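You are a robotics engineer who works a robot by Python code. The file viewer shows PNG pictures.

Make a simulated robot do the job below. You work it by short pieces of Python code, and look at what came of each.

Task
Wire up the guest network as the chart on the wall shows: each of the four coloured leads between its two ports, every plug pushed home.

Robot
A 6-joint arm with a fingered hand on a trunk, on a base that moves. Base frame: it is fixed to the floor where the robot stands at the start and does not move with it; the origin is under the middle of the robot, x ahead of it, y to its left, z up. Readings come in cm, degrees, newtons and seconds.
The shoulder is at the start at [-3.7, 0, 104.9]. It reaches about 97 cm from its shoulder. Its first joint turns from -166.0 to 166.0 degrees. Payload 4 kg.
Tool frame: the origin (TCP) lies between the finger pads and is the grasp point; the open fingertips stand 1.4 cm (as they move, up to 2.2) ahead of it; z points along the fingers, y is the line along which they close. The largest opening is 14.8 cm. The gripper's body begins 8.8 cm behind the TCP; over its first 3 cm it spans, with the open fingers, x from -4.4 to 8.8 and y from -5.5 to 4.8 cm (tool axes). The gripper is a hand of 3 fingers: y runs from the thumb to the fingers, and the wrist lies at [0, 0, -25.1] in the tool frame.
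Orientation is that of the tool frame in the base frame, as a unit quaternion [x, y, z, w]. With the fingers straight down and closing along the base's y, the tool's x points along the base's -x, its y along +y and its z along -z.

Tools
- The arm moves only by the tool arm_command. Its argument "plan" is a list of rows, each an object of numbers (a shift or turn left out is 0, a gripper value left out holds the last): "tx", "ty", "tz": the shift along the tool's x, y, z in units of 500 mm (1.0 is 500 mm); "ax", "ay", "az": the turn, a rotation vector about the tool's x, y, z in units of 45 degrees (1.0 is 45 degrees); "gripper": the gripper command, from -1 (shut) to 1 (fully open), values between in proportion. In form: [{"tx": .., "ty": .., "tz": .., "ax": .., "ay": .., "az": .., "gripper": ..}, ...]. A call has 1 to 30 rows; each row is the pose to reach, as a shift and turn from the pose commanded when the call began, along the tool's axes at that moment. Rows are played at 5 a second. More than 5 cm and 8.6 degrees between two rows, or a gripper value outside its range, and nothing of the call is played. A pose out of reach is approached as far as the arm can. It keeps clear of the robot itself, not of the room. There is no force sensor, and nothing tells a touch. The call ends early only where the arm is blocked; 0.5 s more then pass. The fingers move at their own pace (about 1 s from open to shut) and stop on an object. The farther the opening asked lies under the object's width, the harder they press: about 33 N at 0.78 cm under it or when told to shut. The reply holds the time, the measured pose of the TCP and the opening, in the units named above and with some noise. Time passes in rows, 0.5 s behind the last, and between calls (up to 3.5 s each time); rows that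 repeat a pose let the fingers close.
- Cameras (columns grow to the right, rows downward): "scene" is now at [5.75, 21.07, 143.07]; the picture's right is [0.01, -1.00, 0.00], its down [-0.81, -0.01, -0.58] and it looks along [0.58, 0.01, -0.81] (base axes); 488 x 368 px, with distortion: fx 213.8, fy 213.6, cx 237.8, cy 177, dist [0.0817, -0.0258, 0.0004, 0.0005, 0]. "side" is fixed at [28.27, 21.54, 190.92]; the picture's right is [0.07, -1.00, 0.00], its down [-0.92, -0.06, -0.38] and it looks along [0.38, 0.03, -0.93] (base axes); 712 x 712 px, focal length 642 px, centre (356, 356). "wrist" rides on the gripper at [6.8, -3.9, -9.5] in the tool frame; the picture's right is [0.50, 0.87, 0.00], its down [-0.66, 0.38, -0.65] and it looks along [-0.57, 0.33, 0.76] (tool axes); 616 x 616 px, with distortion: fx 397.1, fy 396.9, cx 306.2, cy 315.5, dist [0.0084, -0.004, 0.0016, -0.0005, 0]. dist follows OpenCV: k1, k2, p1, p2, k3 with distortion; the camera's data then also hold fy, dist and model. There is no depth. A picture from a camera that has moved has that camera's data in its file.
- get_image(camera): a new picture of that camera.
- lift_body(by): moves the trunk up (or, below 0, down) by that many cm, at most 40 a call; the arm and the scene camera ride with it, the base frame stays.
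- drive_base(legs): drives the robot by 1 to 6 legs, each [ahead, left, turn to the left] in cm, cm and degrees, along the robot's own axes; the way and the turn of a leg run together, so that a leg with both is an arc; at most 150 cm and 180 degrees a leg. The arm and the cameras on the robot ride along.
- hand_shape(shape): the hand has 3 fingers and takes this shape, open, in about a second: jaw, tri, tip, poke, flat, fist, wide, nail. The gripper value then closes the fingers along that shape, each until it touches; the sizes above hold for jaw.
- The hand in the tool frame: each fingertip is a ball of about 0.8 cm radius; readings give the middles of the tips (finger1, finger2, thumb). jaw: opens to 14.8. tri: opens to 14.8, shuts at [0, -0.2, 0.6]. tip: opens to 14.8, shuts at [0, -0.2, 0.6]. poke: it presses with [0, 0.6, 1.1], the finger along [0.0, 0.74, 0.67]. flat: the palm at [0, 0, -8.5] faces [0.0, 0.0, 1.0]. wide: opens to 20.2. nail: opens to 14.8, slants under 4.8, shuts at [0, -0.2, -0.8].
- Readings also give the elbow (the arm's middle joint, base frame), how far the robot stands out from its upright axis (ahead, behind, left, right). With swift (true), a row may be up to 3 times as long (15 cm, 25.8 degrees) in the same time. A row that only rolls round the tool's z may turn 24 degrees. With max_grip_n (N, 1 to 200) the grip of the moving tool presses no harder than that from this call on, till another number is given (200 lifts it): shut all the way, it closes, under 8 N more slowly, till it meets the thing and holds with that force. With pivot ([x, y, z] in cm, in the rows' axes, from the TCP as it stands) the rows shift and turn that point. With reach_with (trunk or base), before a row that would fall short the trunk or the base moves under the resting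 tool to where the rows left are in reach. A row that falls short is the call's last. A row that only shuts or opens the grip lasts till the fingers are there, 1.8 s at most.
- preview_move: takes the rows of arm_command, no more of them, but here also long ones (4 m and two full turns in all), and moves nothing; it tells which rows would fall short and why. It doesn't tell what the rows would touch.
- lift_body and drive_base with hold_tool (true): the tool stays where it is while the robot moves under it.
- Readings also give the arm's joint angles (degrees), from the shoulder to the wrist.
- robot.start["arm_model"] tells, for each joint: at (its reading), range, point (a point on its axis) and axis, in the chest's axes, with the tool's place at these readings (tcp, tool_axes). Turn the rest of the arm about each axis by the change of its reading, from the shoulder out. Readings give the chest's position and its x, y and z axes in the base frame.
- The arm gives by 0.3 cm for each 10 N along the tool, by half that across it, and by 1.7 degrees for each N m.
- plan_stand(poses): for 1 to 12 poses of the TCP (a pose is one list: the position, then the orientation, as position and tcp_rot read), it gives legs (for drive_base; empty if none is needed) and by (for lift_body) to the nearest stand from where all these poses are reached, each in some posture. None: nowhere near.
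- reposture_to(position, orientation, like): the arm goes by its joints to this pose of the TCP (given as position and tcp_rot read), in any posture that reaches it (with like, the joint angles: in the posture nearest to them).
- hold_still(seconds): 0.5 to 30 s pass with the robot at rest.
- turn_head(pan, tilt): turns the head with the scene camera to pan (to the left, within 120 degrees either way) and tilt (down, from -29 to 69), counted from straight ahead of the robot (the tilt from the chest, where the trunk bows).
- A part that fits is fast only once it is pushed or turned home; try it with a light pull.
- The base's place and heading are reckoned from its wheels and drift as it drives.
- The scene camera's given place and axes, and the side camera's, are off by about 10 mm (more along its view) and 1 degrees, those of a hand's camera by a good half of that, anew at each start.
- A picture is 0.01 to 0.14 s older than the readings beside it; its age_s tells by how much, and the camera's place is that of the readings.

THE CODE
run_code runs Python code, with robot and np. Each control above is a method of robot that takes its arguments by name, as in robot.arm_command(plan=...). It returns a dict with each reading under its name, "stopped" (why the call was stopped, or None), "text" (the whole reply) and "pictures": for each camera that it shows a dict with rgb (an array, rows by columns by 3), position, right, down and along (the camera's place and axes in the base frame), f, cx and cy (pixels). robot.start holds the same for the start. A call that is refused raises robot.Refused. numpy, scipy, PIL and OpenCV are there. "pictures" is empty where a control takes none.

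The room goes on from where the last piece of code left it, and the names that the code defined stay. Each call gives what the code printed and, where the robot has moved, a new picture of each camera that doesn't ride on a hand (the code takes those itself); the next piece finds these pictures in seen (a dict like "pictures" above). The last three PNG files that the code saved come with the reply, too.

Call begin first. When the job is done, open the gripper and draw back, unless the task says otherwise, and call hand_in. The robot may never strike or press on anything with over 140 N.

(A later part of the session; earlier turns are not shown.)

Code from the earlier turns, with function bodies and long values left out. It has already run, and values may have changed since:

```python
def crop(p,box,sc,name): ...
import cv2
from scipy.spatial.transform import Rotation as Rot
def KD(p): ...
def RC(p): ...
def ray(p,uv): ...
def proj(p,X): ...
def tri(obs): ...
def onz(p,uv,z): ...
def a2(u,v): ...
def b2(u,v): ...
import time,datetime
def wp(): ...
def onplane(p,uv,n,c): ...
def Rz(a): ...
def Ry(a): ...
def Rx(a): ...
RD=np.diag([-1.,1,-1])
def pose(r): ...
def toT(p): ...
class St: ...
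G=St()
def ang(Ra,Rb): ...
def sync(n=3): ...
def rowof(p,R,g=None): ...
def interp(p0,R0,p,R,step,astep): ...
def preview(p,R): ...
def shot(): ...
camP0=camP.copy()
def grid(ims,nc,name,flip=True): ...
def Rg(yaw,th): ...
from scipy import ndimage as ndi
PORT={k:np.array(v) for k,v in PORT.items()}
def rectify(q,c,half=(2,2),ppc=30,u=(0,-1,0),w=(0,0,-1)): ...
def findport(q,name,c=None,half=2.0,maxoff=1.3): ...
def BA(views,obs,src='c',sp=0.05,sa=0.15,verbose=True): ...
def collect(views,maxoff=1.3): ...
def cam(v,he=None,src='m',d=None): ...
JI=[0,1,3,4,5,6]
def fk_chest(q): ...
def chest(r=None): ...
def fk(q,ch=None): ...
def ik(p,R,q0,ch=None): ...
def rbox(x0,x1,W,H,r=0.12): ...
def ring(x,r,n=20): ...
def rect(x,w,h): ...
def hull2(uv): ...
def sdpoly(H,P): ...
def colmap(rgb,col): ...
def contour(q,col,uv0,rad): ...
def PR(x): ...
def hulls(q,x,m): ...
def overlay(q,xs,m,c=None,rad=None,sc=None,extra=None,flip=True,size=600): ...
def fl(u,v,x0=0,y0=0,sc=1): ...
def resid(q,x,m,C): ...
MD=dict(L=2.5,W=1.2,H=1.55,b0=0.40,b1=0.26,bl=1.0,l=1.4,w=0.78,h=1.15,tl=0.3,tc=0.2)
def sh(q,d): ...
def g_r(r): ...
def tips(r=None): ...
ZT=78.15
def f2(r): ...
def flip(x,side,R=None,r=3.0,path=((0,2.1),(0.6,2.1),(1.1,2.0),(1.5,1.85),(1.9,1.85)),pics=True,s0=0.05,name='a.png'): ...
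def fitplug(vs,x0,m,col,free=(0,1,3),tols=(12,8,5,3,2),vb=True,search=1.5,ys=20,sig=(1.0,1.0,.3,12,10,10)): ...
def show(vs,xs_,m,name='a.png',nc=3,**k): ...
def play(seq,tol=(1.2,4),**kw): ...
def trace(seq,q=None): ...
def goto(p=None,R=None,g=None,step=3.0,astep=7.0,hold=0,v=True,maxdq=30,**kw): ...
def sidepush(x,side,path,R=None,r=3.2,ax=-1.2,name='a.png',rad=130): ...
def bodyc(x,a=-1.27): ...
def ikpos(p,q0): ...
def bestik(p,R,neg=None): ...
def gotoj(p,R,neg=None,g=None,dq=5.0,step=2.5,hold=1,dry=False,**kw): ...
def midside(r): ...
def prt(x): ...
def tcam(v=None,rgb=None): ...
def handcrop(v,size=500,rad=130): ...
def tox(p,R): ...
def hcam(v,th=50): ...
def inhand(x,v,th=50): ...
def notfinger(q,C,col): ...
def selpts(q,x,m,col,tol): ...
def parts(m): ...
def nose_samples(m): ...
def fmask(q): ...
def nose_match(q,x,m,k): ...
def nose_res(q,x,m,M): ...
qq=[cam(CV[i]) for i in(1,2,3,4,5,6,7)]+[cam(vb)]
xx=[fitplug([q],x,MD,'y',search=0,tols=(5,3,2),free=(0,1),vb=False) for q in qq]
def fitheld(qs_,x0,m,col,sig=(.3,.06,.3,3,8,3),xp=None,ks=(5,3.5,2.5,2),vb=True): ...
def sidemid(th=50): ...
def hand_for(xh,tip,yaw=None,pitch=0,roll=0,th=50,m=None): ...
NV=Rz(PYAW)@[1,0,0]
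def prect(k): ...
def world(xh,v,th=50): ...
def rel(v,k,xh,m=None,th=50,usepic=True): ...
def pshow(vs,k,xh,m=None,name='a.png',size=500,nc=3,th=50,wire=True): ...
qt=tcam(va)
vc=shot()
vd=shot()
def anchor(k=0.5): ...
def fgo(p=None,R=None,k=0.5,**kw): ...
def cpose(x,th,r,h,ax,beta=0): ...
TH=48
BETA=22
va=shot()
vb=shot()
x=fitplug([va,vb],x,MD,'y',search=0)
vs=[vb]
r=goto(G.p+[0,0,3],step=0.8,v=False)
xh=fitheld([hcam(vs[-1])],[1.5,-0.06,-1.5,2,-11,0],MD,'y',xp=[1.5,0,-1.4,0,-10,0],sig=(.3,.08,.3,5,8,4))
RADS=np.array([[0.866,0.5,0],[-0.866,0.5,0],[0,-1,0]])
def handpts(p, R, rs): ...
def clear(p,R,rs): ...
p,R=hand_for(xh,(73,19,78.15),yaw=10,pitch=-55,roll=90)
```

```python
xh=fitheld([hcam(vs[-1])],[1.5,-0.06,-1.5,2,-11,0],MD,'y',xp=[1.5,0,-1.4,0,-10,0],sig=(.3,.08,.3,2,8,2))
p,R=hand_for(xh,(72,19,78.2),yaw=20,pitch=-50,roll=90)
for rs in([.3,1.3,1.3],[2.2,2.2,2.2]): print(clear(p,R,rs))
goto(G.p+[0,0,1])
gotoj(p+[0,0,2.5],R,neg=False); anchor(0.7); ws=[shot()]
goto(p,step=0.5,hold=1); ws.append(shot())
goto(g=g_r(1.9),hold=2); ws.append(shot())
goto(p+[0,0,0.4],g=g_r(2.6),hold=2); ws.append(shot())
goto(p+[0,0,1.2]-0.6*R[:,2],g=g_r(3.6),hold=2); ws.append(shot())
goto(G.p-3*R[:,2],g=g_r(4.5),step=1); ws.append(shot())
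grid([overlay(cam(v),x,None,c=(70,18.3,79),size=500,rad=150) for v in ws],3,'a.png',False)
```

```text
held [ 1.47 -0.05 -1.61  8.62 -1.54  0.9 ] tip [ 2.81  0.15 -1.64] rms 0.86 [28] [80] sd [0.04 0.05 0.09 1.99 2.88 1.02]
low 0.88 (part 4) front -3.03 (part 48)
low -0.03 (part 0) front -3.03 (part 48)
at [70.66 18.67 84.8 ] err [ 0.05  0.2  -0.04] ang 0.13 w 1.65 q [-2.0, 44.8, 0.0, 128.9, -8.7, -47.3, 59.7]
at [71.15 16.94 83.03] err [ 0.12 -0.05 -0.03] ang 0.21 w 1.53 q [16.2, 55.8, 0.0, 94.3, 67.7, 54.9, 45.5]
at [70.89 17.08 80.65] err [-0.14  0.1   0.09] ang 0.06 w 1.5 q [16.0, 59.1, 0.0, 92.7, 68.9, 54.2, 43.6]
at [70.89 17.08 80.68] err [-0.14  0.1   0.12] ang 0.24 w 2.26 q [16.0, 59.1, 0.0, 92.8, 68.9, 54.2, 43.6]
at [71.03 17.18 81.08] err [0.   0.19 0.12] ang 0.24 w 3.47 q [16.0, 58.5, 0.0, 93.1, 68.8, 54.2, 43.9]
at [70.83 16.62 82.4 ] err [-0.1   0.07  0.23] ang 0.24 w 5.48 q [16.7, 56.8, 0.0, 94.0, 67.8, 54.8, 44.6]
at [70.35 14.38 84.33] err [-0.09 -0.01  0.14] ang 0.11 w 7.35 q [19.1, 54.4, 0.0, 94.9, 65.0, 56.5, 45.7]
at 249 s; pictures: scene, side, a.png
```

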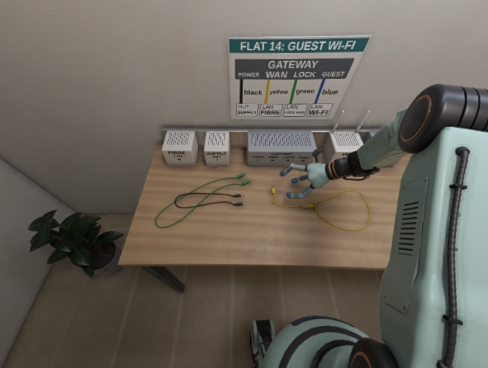

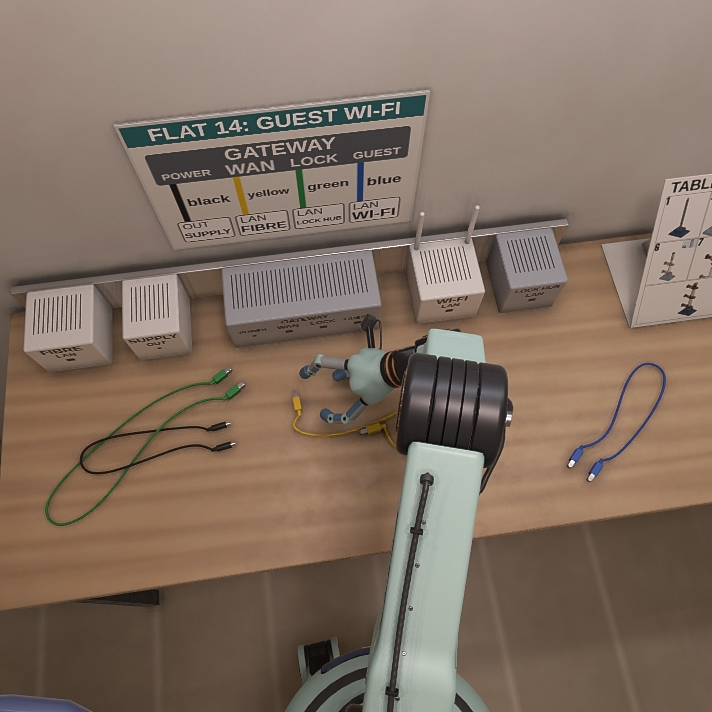

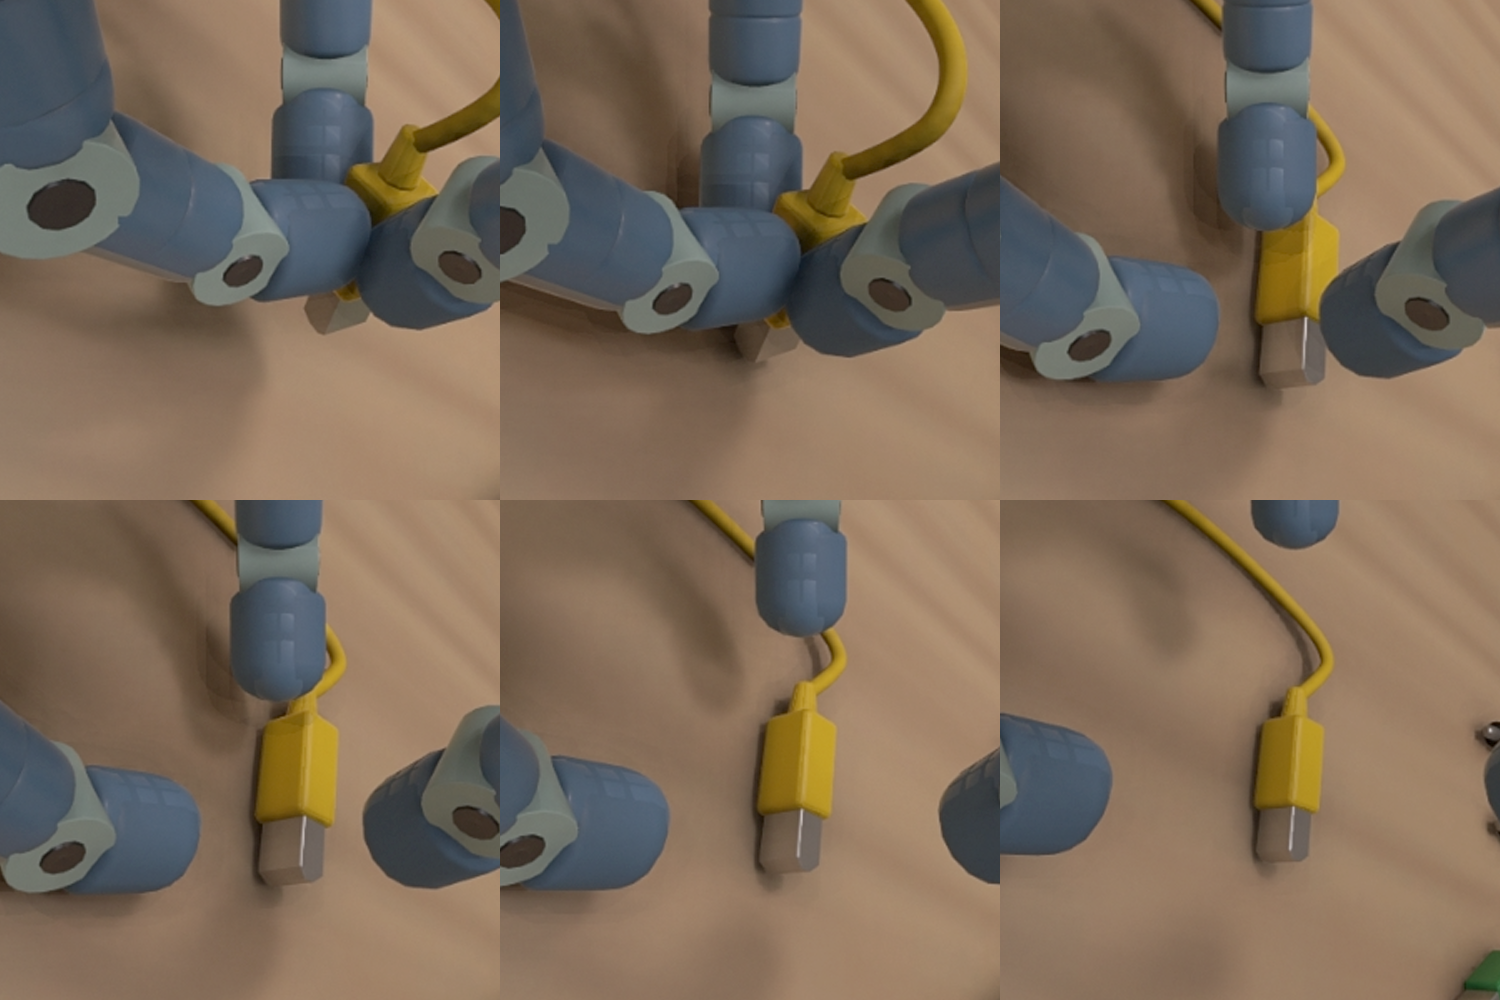

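```python
goto(G.p+[-2,0,3],g=g_r(7),step=1.5)
gotoj((64,12,88),Rg(90,0),neg=False); va=shot()
goto((64,4,86),Rg(100,0),hold=1); vb=shot()
goto((66,18,85),Rg(100,0),hold=1); vc=shot()
goto((60,-8,95),hold=1)
grid([va,vb,vc],3,'a.png')
```

```text
at [68.4  14.5  87.14] err [-0.03  0.11 -0.05] ang 0.23 w 12.31 q [19.8, 49.2, 0.0, 100.6, 64.8, 56.6, 45.0]
at [64.05 12.1  88.18] err [0.05 0.1  0.18] ang 0.43 w 12.31 q [2.0, 34.4, 0.0, 110.7, -0.2, 29.2, -31.9]
at [63.96  4.25 86.24] err [-0.04  0.25  0.24] ang 0.37 w 12.31 q [11.6, 37.8, 0.0, 108.4, 2.4, 28.3, -53.6]
at [65.99 18.17 85.19] err [-0.01  0.17  0.19] ang 0.39 w 12.31 q [-5.1, 40.1, 0.0, 105.7, -1.4, 28.6, -33.6]
at [59.89 -7.71 95.07] err [-0.11  0.29  0.07] ang 0.39 w 12.31 q [27.0, 27.9, 0.0, 108.0, 4.1, 39.1, -70.0]
at 261 s; pictures: scene, side, a.png
```

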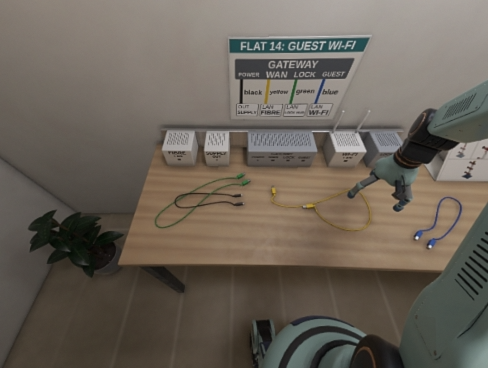

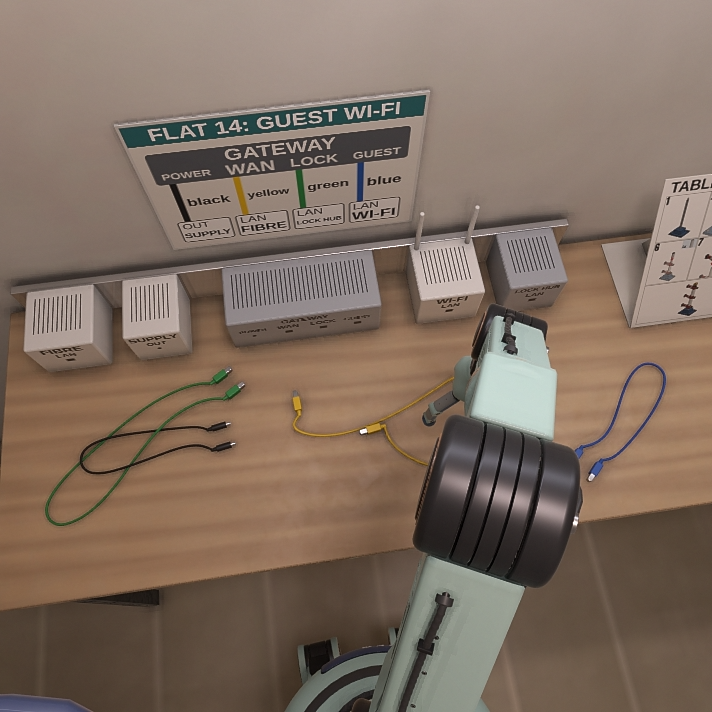

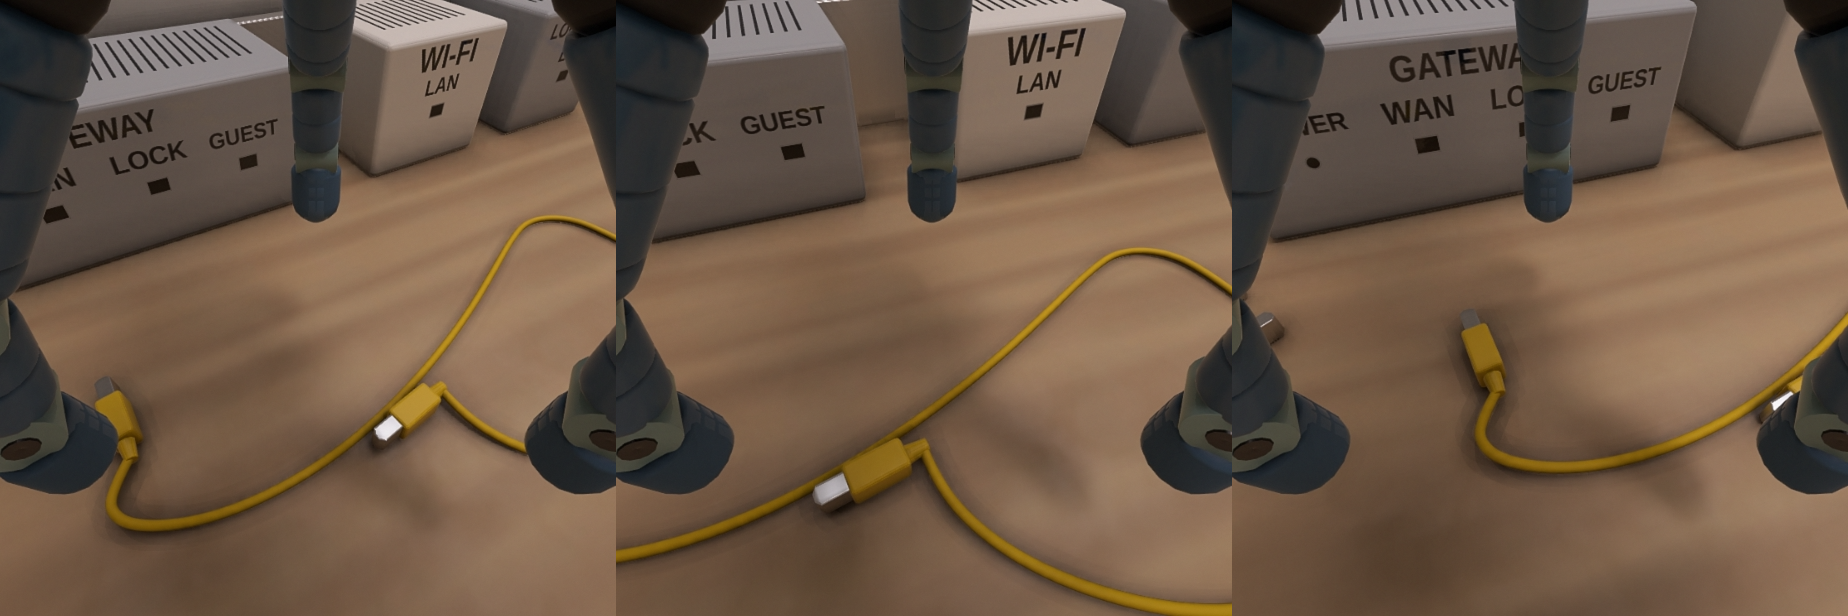

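```python
anchor(0.7)
xt=np.array([1.5,0,-1.5,3,-8,0])
c,Rc=chest()
def allik(p,R,ch=None):
    out=[]
    for q4 in(-120,-50,0,50,120):
        for q5 in(-60,60):
            q,e=ik(p,R,[0,45,0,100,q4,q5,0],ch); q=(q+180)%360-180
            if e<0.2 and q[3]>0 and not any(abs(q-o).max()<1 for o in out): out.append(q)
    return out
for roll,pit in((90,0),(85,-3),(80,-4)):
    p,R=hand_for(xt,PORT['wan']+1.35*NV,pitch=pit,roll=roll); print(roll,pit,p,R[:,2],clear(p,R,[.3,1.3,1.3]))
for k in('fibre','wan','lock','guest','wifi','hub'):
    p,R=hand_for(xt,PORT[k],pitch=-3,roll=85)
    print(k,[np.round(q[JI]) for q in allik(p,R)])
print('lower trunk')
for k in('fibre','wan','guest','hub'):
    p,R=hand_for(xt,PORT[k],pitch=-3,roll=85)
    print(k,[np.round(q[JI]) for q in allik(p,R,(c-[0,0,15],Rc))])
```

```text
90 0 [81.1  18.17 82.88] [ 0.86  0.51 -0.04] low -0.26 (part 26) front -0.16 (part 0)
85 -3 [81.11 18.18 83.15] [ 0.85  0.51 -0.13] low 0.34 (part 6) front -0.15 (part 0)
80 -4 [81.13 18.2  83.31] [ 0.85  0.5  -0.19] low 0.64 (part 6) front -0.13 (part 0)
fibre [array([ -35.,   76.,   80., -176.,   63.,  -35.]), array([-35.,  76.,  80.,   4., -63., 145.])]
wan [array([ 11.,  70., 102., 138.,  81., -28.]), array([ 11.,  70., 102., -42., -81., 152.])]
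lock [array([ 19.,  71.,  99., 130.,  81., -26.]), array([ 19.,  71.,  99., -50., -81., 154.])]
guest [array([ 26.,  72.,  94., 122.,  80., -22.]), array([ 26.,  72.,  94., -58., -80., 158.])]
wifi [array([ 41.,  79.,  70., -76., -79., 176.]), array([ 41.,  79.,  70., 104.,  79.,  -4.])]
hub []
lower trunk
fibre [array([ -36.,   55.,   95., -174.,   57.,  -37.]), array([-36.,  55.,  95.,   6., -57., 143.])]
wan [array([ 11.,  47., 116., 136.,  75., -22.]), array([ 11.,  47., 116., -44., -75., 158.])]
guest [array([ 27.,  50., 108., 120.,  76., -15.]), array([ 27.,  50., 108., -60., -76., 165.])]
hub [array([53., 78., 42., 91., 83., 26.]), array([  52.,   78.,   42.,  -89.,  -83., -154.])]
at 261 s; pictures: none, as the robot has not moved
```

```python
res_=[]
for v in (vs[2],vs[3],vs[4],vs[5],ws[0]):
    q=hcam(v); xa=fitheld([q],xh,MD,'y',xp=[1.5,0,-1.4,5,-5,0],sig=(.3,.08,.3,8,8,4),ks=(4,3,2.5,2,2)); res_.append((q,xa))
xb=fitheld([res_[3][0]],[1.5,-.06,-1.5,0,-11,0],MD,'y',xp=[1.5,0,-1.4,0,-10,0],sig=(.3,.08,.3,0.2,8,4),ks=(4,3,2.5,2,2))
grid([overlay(*res_[3],MD,size=750,rad=85),overlay(res_[3][0],xb,MD,size=750,rad=85),overlay(res_[3][0],xb,None,size=750,rad=85),overlay(*res_[4],MD,size=750,rad=85)],2,'a.png',False)
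```

```text
held [ 1.39  0.04 -1.26 13.07  1.81 -0.13] tip [ 2.7   0.35 -1.22] rms 0.72 [26] [135] sd [0.03 0.04 0.07 1.49 2.08 1.1 ]
held [ 1.4   0.04 -1.32 15.98  5.18 -0.1 ] tip [ 2.69  0.41 -1.2 ] rms 0.77 [27] [124] sd [0.03 0.04 0.06 1.97 2.75 1.16]
held [ 1.43  0.   -1.62  8.13 -6.08  1.85] tip [ 2.76  0.19 -1.76] rms 0.60 [27] [120] sd [0.04 0.05 0.09 1.57 2.2  1.12]
held [ 1.5  -0.1  -1.68 10.65  1.42  1.  ] tip [ 2.83  0.15 -1.65] rms 0.63 [27] [82] sd [0.03 0.05 0.08 1.62 2.39 1.1 ]
held [  1.32  -0.2   -1.77   4.67 -15.86  -0.  ] tip [ 2.61 -0.1  -2.14] rms 0.46 [21] [65] sd [0.07 0.08 0.12 1.36 1.69 1.34]
held [  1.45   0.07  -1.43   0.02 -13.97   0.36] tip [ 2.76  0.07 -1.75] rms 0.50 [26] [40] sd [0.07 0.05 0.09 0.17 0.42 1.1 ]
at 261 s; pictures: a.png
```

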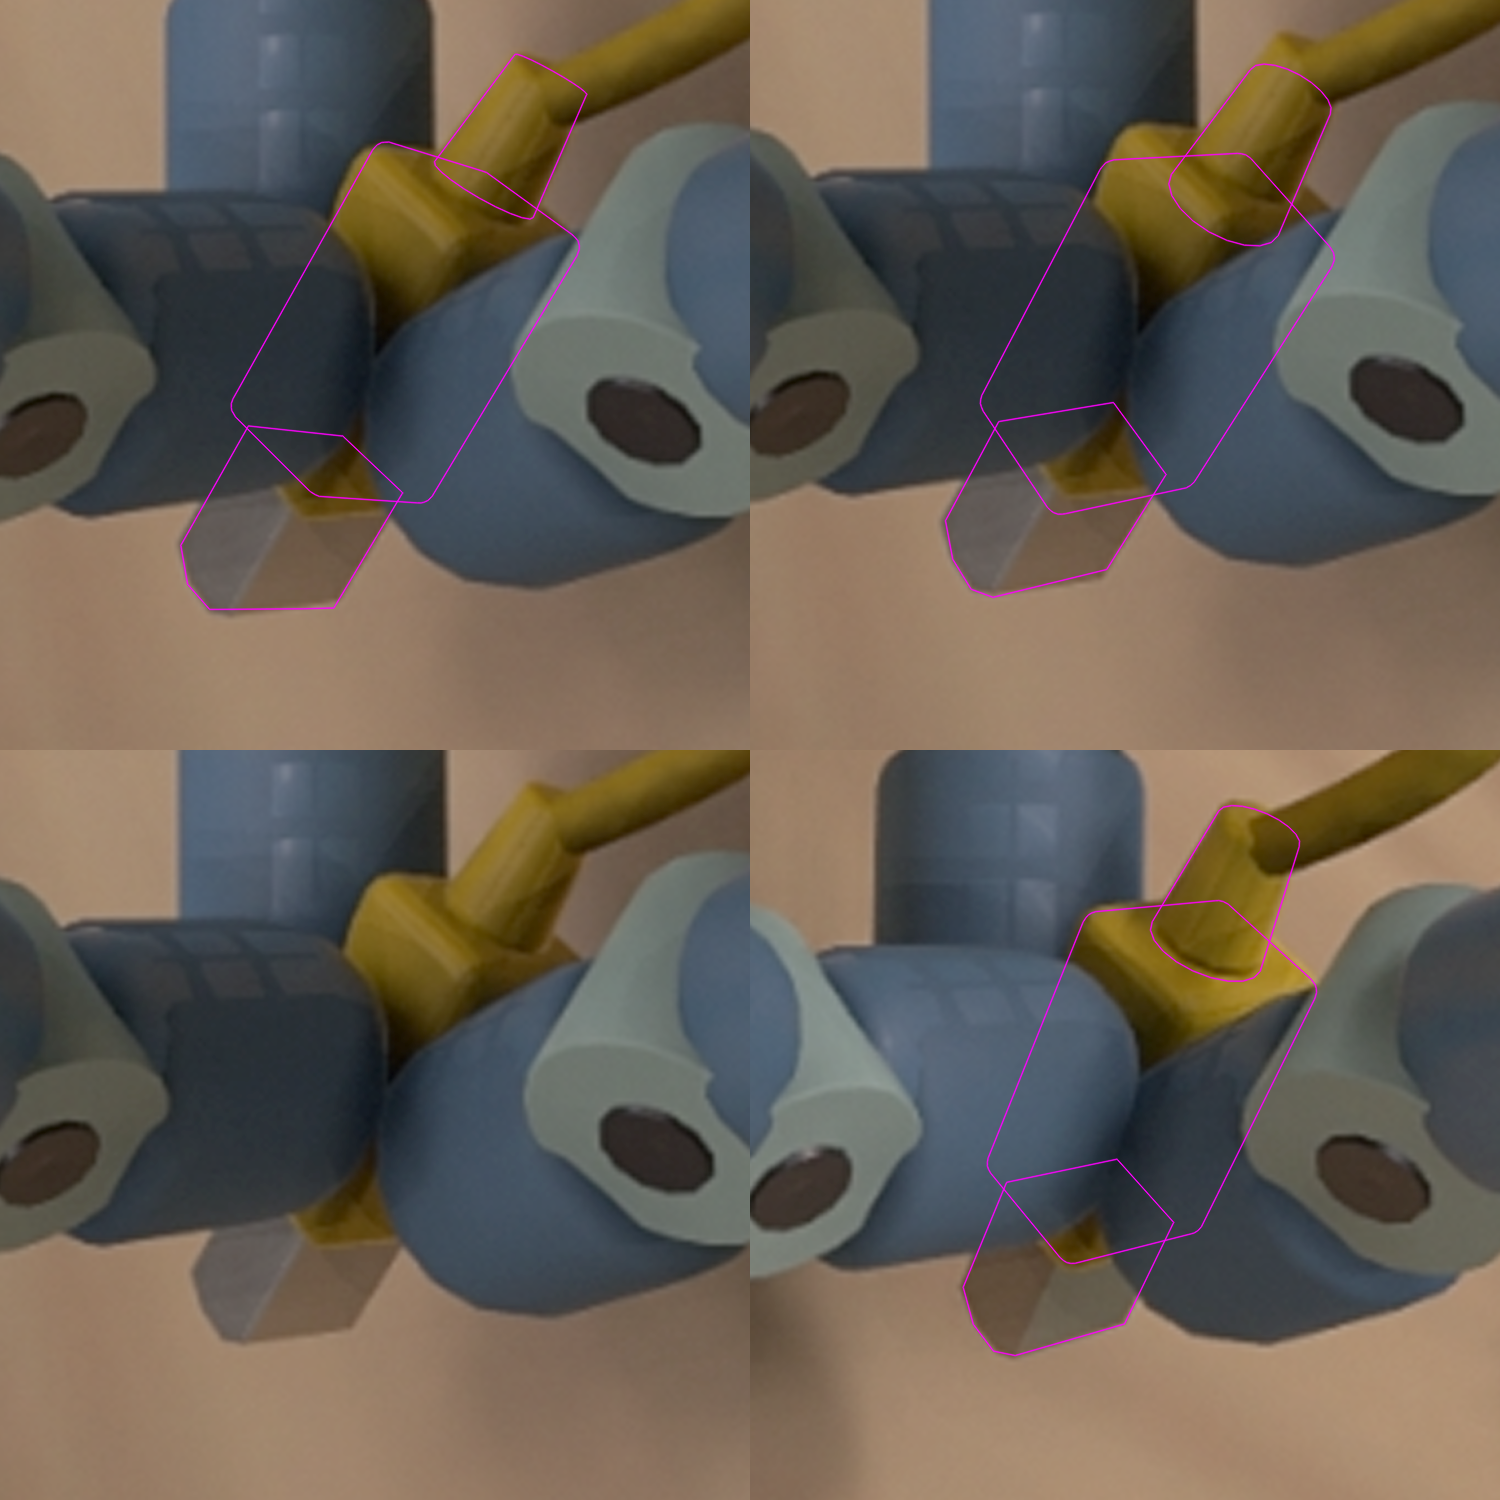

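```python
def fproj(q,X):
    Xc=(X-q['position'])@RC(q); a=Xc[:,0]/Xc[:,2];b=Xc[:,1]/Xc[:,2]; k1,k2,p1,p2,_=q['dist']; r2=a*a+b*b; k=1+k1*r2+k2*r2*r2
    return np.c_[q['f']*(a*k+2*p1*a*b+p2*(r2+2*a*a))+q['cx'],q['fy']*(b*k+p1*(r2+2*b*b)+2*p2*a*b)+q['cy']]
def fingermask(rgb,col):
    f=cv2.GaussianBlur(rgb.astype(np.float32),(0,0),1.0)+1;R_,G_,B_=f[...,0],f[...,1],f[...,2]
    m=(B_>R_*1.12)&(G_>R_*1.04)
    if col=='b': m&=(B_<G_*1.55)
    m|=(G_>R_*1.02)&(G_<R_*1.3)&(B_>G_*0.8)
    m=ndi.binary_opening(m,iterations=2); lab,n=ndi.label(m); sz=ndi.sum(m,lab,range(1,n+1))
    m=np.isin(lab,1+np.nonzero(sz>1500)[0]); m=ndi.binary_fill_holes(ndi.binary_closing(m,iterations=1)) if False else m
    return ndi.binary_dilation(m,iterations=3)
def prep(q,col):
    if 'G' in q: return q
    lab=cv2.cvtColor(q['rgb'].astype(np.float32)/255,cv2.COLOR_RGB2Lab)*np.array([1,1.5,1.5],np.float32); q['G']={}
    for s_ in(2.0,0.8):
        l=cv2.GaussianBlur(lab,(0,0),s_); q['G'][s_]=np.dstack([cv2.Sobel(l,cv2.CV_32F,1,0,ksize=1),cv2.Sobel(l,cv2.CV_32F,0,1,ksize=1)])*(0.5*(s_+0.5))
    q['free']=cv2.GaussianBlur((~fingermask(q['rgb'],col)).astype(np.float32),(0,0),0.7); return q
def bil(A,uv):
    u=np.clip(uv[:,0],0,614.99);v=np.clip(uv[:,1],0,614.99);i=v.astype(int);j=u.astype(int);a=(v-i);b=(u-j)
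    if A.ndim==3:a=a[:,None];b=b[:,None]
    return A[i,j]*(1-a)*(1-b)+A[i+1,j]*a*(1-b)+A[i,j+1]*(1-a)*b+A[i+1,j+1]*a*b
def polysamp(H,closed=True):
    B=np.roll(H,-1,0) if closed else H[1:]; A=H if closed else H[:-1]; E=B-A; L=np.linalg.norm(E,axis=1)+1e-9; cs=np.r_[0,np.cumsum(L)]
    n=max(2,int(cs[-1]/1.2)); t=(np.arange(n)+.5)*cs[-1]/n; k=np.clip(np.searchsorted(cs,t)-1,0,len(L)-1)
    T=E[k]/L[k,None]; return A[k]+T*(t-cs[k])[:,None],np.c_[T[:,1],-T[:,0]],np.full(n,cs[-1]/n)
def outside(H,P_):
    E=np.roll(H,-1,0)-H;N=np.c_[E[:,1],-E[:,0]];N/=np.linalg.norm(N,axis=1)[:,None]+1e-9
    return np.clip((P_@N.T-(H*N).sum(1)).max(1),0,1)
def edges(q,x,m,PT):
    R=PR(x); Hs=[hull2(fproj(q,x[:3]+P_@R.T)) for P_ in PT]; cl=R.T@(q['position']-x[:3]); out=[]
    for i,H in enumerate(Hs):
        P_,N,w=polysamp(H)
        if i==0:
            w=w*outside(Hs[1],P_)
            if cl[0]>0: w=w*outside(Hs[2],P_)
        if i==1: w=w*outside(Hs[0],P_)
        if i==2 and cl[0]<=0: w=w*outside(Hs[0],P_)
        out.append((P_,N,w))
    if not m.get('round') and abs(cl[1])>m['w']/2 and abs(cl[2])>m['h']/2:
        e=np.array([[0,np.sign(cl[1])*m['w']/2,np.sign(cl[2])*m['h']/2]]*2);e[1,0]=m['l']-m['tl']
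        P_,N,w=polysamp(fproj(q,x[:3]+e@R.T),False); out.append((P_,N,w*(outside(Hs[0],P_) if cl[0]<=0 else 1)))
    return [np.concatenate([o[i] for o in out]) for i in range(3)]
def escore(q,x,m,PT,s_):
    P_,N,w=edges(q,x,m,PT); g=bil(q['G'][s_],P_)
    gn=np.linalg.norm(g[:,:3]*N[:,:1]+g[:,3:]*N[:,1:],axis=1); gt=np.linalg.norm(g[:,:3]*N[:,1:]-g[:,3:]*N[:,:1],axis=1)
    e=np.maximum(gn-gt,0); return ((np.log1p(e/2.0)-0.45)*w*bil(q['free'],P_)).sum()
def gfit(qs_,xp,m,col,sig=(.25,.08,.25,7,8,4),wp=2.0,x0=None,sig0=None,seed=0,vb=True,it=(14,22),pop=60,ax=-1.7):
    qs_=[prep(q,col) for q in qs_]; PT=parts(m); sig=np.array(sig,float); rng=np.random.default_rng(seed)
    piv=lambda x:np.r_[x[:3]+PR(x)@[ax,0,0],x[3:]]; unp=lambda z:np.r_[z[:3]-PR(z)@[ax,0,0],z[3:]]
    zp=piv(np.array(xp,float)); fr=sig>0
    def F(z,s_): return np.mean([escore(q,unp(z),m,PT,s_) for q in qs_])-wp*0.5*(((z-zp)[fr]/sig[fr])**2).sum()
    mu=zp.copy() if x0 is None else piv(np.array(x0,float)); s0=sig if sig0 is None else np.array(sig0,float); C=np.diag(s0[fr]**2)
    for s_,n in zip((2.0,0.8),it):
        for k in range(n):
            Z=np.tile(mu,(pop,1)); Z[:,fr]=rng.multivariate_normal(mu[fr],C,pop); f=np.array([F(z,s_) for z in Z]); o=np.argsort(-f)[:pop//4]
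            w=np.log(len(o)+.5)-np.log(np.arange(1,len(o)+1)); w/=w.sum(); Dz=(Z[o]-mu)[:,fr]
            C=0.55*C+0.45*(Dz.T*w)@Dz; mu=w@Z[o]
        C=C+np.diag((0.06*s0[fr])**2)
    x=unp(mu)
    if vb: print('gfit',x,'tip',x[:3]+PR(x)@[m['l'],0,0],'score %.1f'%F(mu,0.8))
    return x
t0=time.time(); res_=[]
for v in (vs[3],vs[5],ws[0]):
    q=hcam(v)
    for sd in(0,1): xa=gfit([q],[1.5,0.1,-1.5,6,-8,0],MD,'y',seed=sd)
    res_.append((q,xa))
print(time.time()-t0)
grid([overlay(*a,MD,size=600,rad=85) for a in res_],3,'a.png',False)
```

```text
gfit [ 1.29  0.2  -1.06  6.78 -7.11 -1.13] tip [ 2.62  0.35 -1.23] score 249.7
gfit [ 1.31  0.18 -1.09  7.32 -6.39 -1.13] tip [ 2.64  0.35 -1.24] score 250.3
gfit [ 1.33  0.11 -1.34  4.52 -7.2   0.2 ] tip [ 2.67  0.22 -1.51] score 221.5
gfit [ 1.33  0.11 -1.34  4.51 -7.21  0.17] tip [ 2.67  0.22 -1.51] score 221.5
gfit [  1.17  -0.04  -1.49   2.53 -18.22  -2.28] tip [ 2.45  0.02 -1.91] score 168.9
gfit [  1.17  -0.04  -1.49   2.53 -18.23  -2.28] tip [ 2.45  0.02 -1.91] score 168.9
27.64901328086853
at 261 s; pictures: a.png
```

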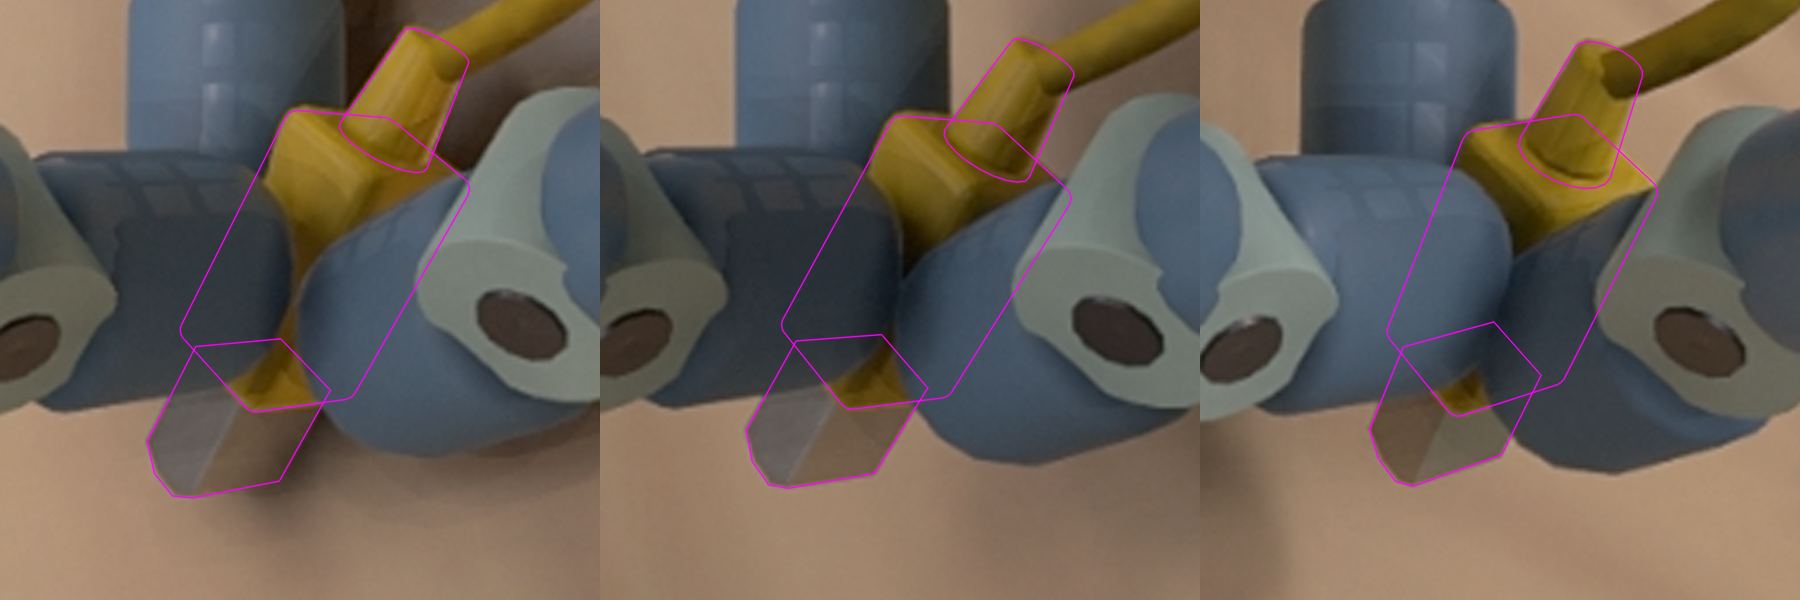

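```python
from scipy.optimize import minimize
qq2=[prep(dict(q),'y') for q in qq]; xx2=[x_.copy() for x_ in xx]
def polish(q,x,m,fr=(0,1,3)):
    PT=parts(m); fr=list(fr); sc=np.array([.03,.03,.03,.7,.7,.7])[fr]
    def f(z):
        y=x.copy();y[fr]+=z*sc; return -escore(q,y,m,PT,0.8)
    o=minimize(f,np.zeros(len(fr)),method='Nelder-Mead',options=dict(initial_simplex=np.vstack([np.zeros(len(fr)),np.eye(len(fr))]),xatol=.05,fatol=.02))
    y=x.copy();y[fr]+=o.x*sc; return y
for it in range(4):
    xx2=[polish(q,x_,MD) for q,x_ in zip(qq2,xx2)]
    for k in['L','W','H','b0','b1','bl','w','h','l','tl','tc']:
        ds=np.arange(-0.06,0.061,0.015); sc=[]
        for d in ds:
            m=dict(MD);m[k]+=d;PT=parts(m); sc.append(sum(escore(q,x_,m,PT,0.8) for q,x_ in zip(qq2,xx2)))
        MD[k]=round(float(MD[k]+ds[np.argmax(sc)]),3)
    print(MD,max(sc))
for q,xa in res_: gfit([q],[1.5,0.1,-1.5,6,-8,0],MD,'y')
```

```text
{'L': 2.522, 'W': 1.236, 'H': 1.452, 'b0': 0.395, 'b1': 0.302, 'bl': 1.0, 'l': 1.349, 'w': 0.777, 'h': 1.136, 'tl': 0.198, 'tc': 0.235} 2973.8311728740337
{'L': 2.522, 'W': 1.236, 'H': 1.452, 'b0': 0.395, 'b1': 0.302, 'bl': 1.015, 'l': 1.349, 'w': 0.777, 'h': 1.121, 'tl': 0.198, 'tc': 0.25} 3003.585057049613
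{'L': 2.522, 'W': 1.236, 'H': 1.452, 'b0': 0.395, 'b1': 0.287, 'bl': 1.03, 'l': 1.349, 'w': 0.777, 'h': 1.121, 'tl': 0.198, 'tc': 0.25} 3006.766879556195
{'L': 2.522, 'W': 1.236, 'H': 1.452, 'b0': 0.395, 'b1': 0.287, 'bl': 1.03, 'l': 1.349, 'w': 0.777, 'h': 1.121, 'tl': 0.198, 'tc': 0.25} 3007.549965632772
gfit [ 1.34  0.17 -1.11  7.21 -6.65 -0.22] tip [ 2.67  0.34 -1.27] score 242.6
gfit [ 1.36  0.1  -1.36  4.22 -7.78  1.37] tip [ 2.7   0.2  -1.54] score 223.4
gfit [  1.21  -0.06  -1.53   2.6  -18.19  -1.43] tip [ 2.49 -0.01 -1.95] score 170.1
at 261 s; pictures: none, as the robot has not moved
```

```python
ZC=78.71
def tfit(vs_,x0,col,m=None,s=0.5,sy=8,vb=True,zc=None):
    m=m or MD; x0=np.array(x0,float); x0[2]=zc or (ZC if not m.get('round') else ZCK); x0[4:]=0
    qs_=[cam(v) if 'pt' in v else v for v in vs_]
    if s>0.3: x0=fitplug(qs_,x0,m,col,search=s*1.5,ys=sy,vb=False)
    return gfit(qs_,x0,m,col,sig=(.3,.3,0,6,0,0),sig0=(.12,.12,0,3,0,0),wp=1,it=(6,8),pop=32,vb=vb)
def pick(v,u,v_,z=None): return onz(cam(v),fl(u,v_),z or ZC+0.4)
a=pick(vb,232,482);b=pick(vb,295,455); x=np.r_[a,np.degrees(np.arctan2(*(a-b)[[1,0]])),0,0]
y0=tfit([va,vb],x,'y')
a=pick(vc,242,328);b=pick(vc,260,368); x=np.r_[a,np.degrees(np.arctan2(*(a-b)[[1,0]])),0,0]
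y1=tfit([vc],x,'y')
grid([overlay(cam(vb),y0,MD),overlay(cam(vc),y1,MD)],2,'b.png',False)
fgo((62,4,88),Rz(y0[3]-210+60)@RD,g=g_r(3.2))
o1=sidepush(y0,+1,((-2.0,1.45),(-0.5,1.4),(1.2,1.2)))
```

```text
gfit [62.96  8.21 78.71 97.35  0.    0.  ] tip [62.79  9.55 78.71] score 353.9
gfit [71.3  19.89 78.71  3.28  0.    0.  ] tip [72.65 19.97 78.71] score 313.0
at [62.04  3.98 87.89] err [ 0.04 -0.02 -0.11] ang 0.61 w 5.23 q [12.1, 34.2, 0.0, 112.4, 1.3, 28.1, -51.1]
tip err [-0.19 -0.12  0.23]
-2.0 1.45 -> -1.76 1.56
-0.5 1.4 -> -0.52 1.71
1.2 1.2 -> 1.17 1.36
at 271 s; pictures: scene, side, b.png, a.png
```

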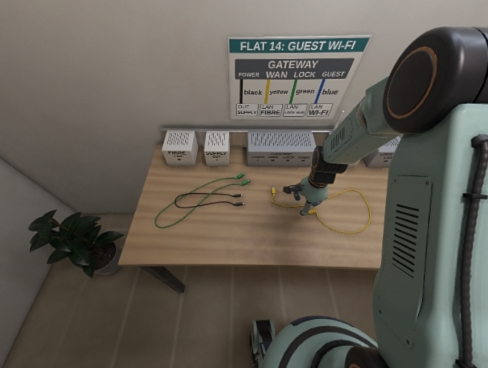

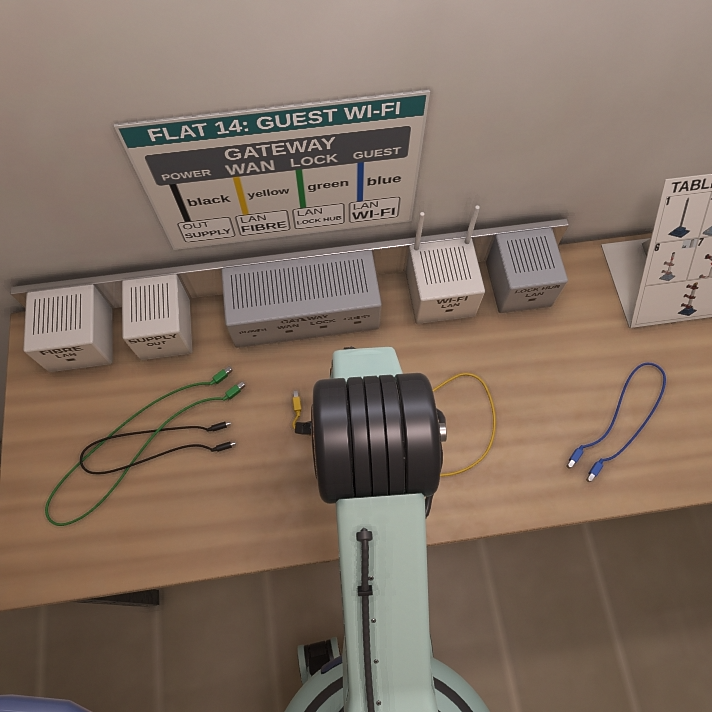

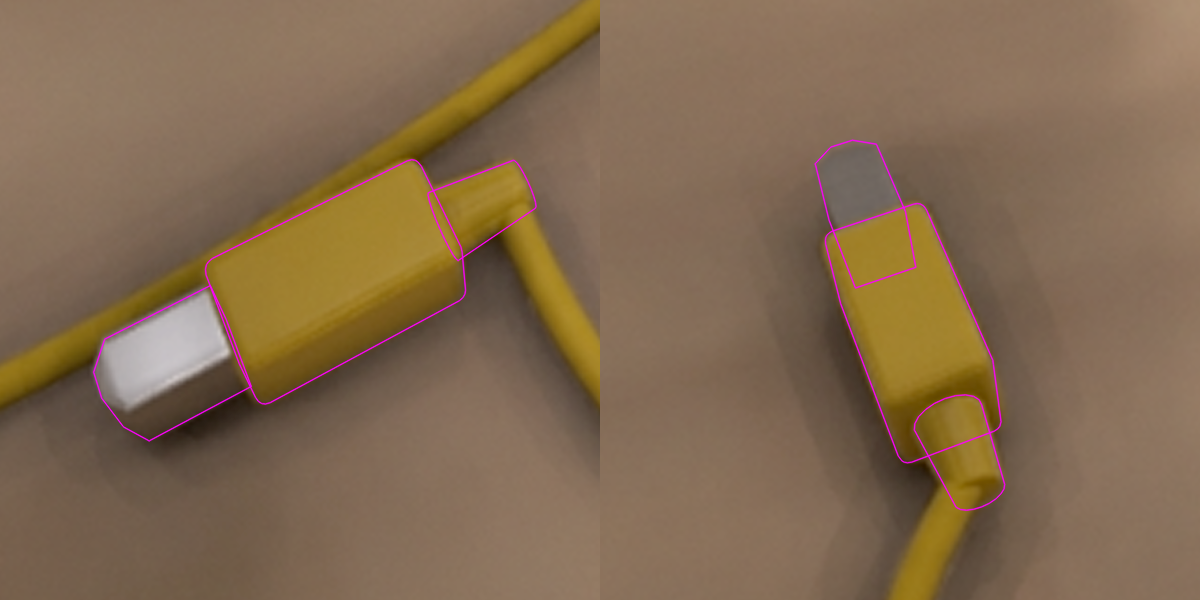

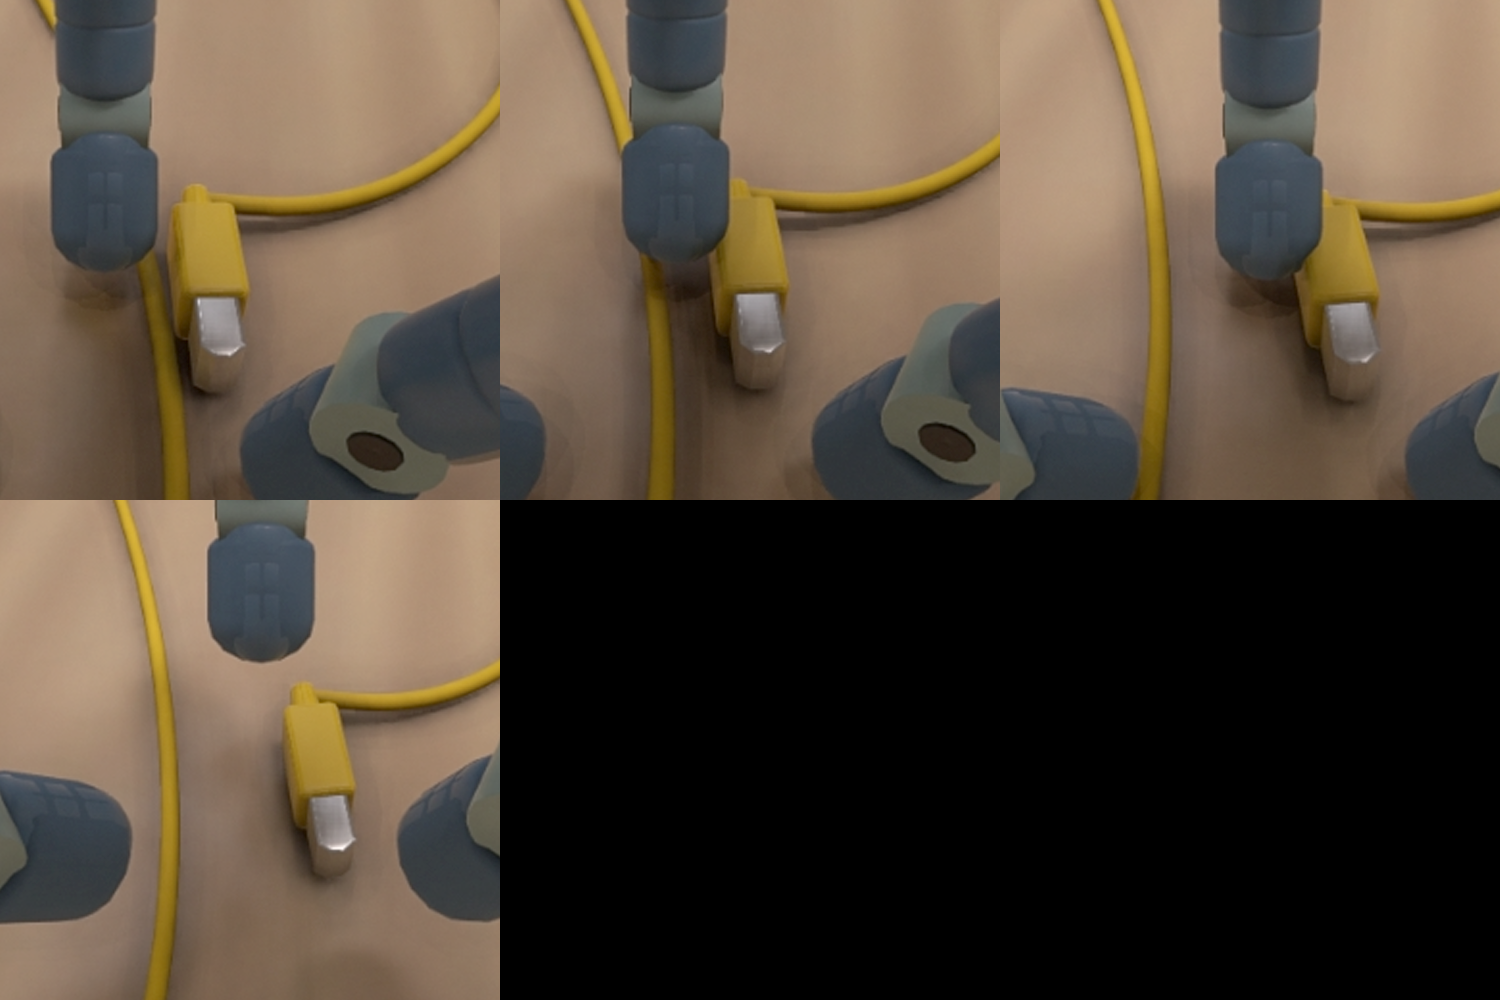

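```python
x=y0.copy(); x[:3]+=Rz(y0[3])@[0,2.6,0]; y0=tfit([o1[-1]],x,'y',s=0.7)
def agrasp(x,col,side,m=None,h=0.95,ropen=2.8,F=12,ax=-1.27,rot=0,pics='a.png'):
    # side=+1: the lone finger stands on the plug's left
    m=m or MD
    R=Rg(x[3]+90*side+rot,0); u=Rz(x[3]+90*side)@[1,0,0]
    pc=bodyc(x,ax)-u*0.35; pc[2]=ZT+h+0.58
    fgo(pc+[0,0,3.0],R,g=g_r(ropen),hold=2,v=False); va=shot()
    x=tfit([va],x,col,m,s=0.3); pc[:2]=(bodyc(x,ax)-u*0.35)[:2]
    goto(pc,step=0.8,v=False); vb=shot()
    r=goto(g=-1,hold=3,max_grip_n=F,v=False); vc=shot()
    r=goto(pc+[0,0,2.5],step=0.6,v=False); print('w',r['grip_width'],r['fingertips']); vd=shot()
    grid([handcrop(v,400,150) for v in(va,vb,vc,vd)],4,pics,False)
    return x,pc[2]
def aplace(xy,dyaw,z,ropen=2.6):
    R=Rz(dyaw)@G.R; fgo((xy[0],xy[1],G.p[2]),R,step=1.5,astep=5,v=False); goto((xy[0],xy[1],z+0.05),step=0.6,v=False)
    goto(g=g_r(ropen),hold=2,v=False); goto(G.p+[0,0,4],step=1.2,v=False); return shot()
fgo(G.p+[0,0,1],Rz(-10)@RD)
y0,z0=agrasp(y0,'y',+1)
v=aplace((52,26),-25,z0); grid([v],1,'b.png')
fgo((58,5,95),Rg(90,0))
```

```text
gfit [ 60.32   7.97  78.71 103.14   0.     0.  ] tip [60.01  9.28 78.71] score 366.6
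at [61.38 10.09 84.59] err [-0.14  0.05  0.16] ang 0.27 w 4.8 q [5.0, 36.9, 0.0, 115.1, 1.8, 22.2, -87.1]
gfit [ 60.29   8.2   78.71 103.22   0.     0.  ] tip [59.98  9.52 78.71] score 416.9
w 1.33 [[1.44, 1.06, 0.55], [-0.61, -0.02, 0.35], [-0.07, -0.95, 0.48]]
at [57.82  5.11 95.02] err [-0.18  0.11  0.02] ang 0.26 w 3.71 q [12.5, 21.0, 0.0, 120.5, 2.6, 33.0, -44.6]
at 291 s; pictures: scene, side, a.png, b.png
```

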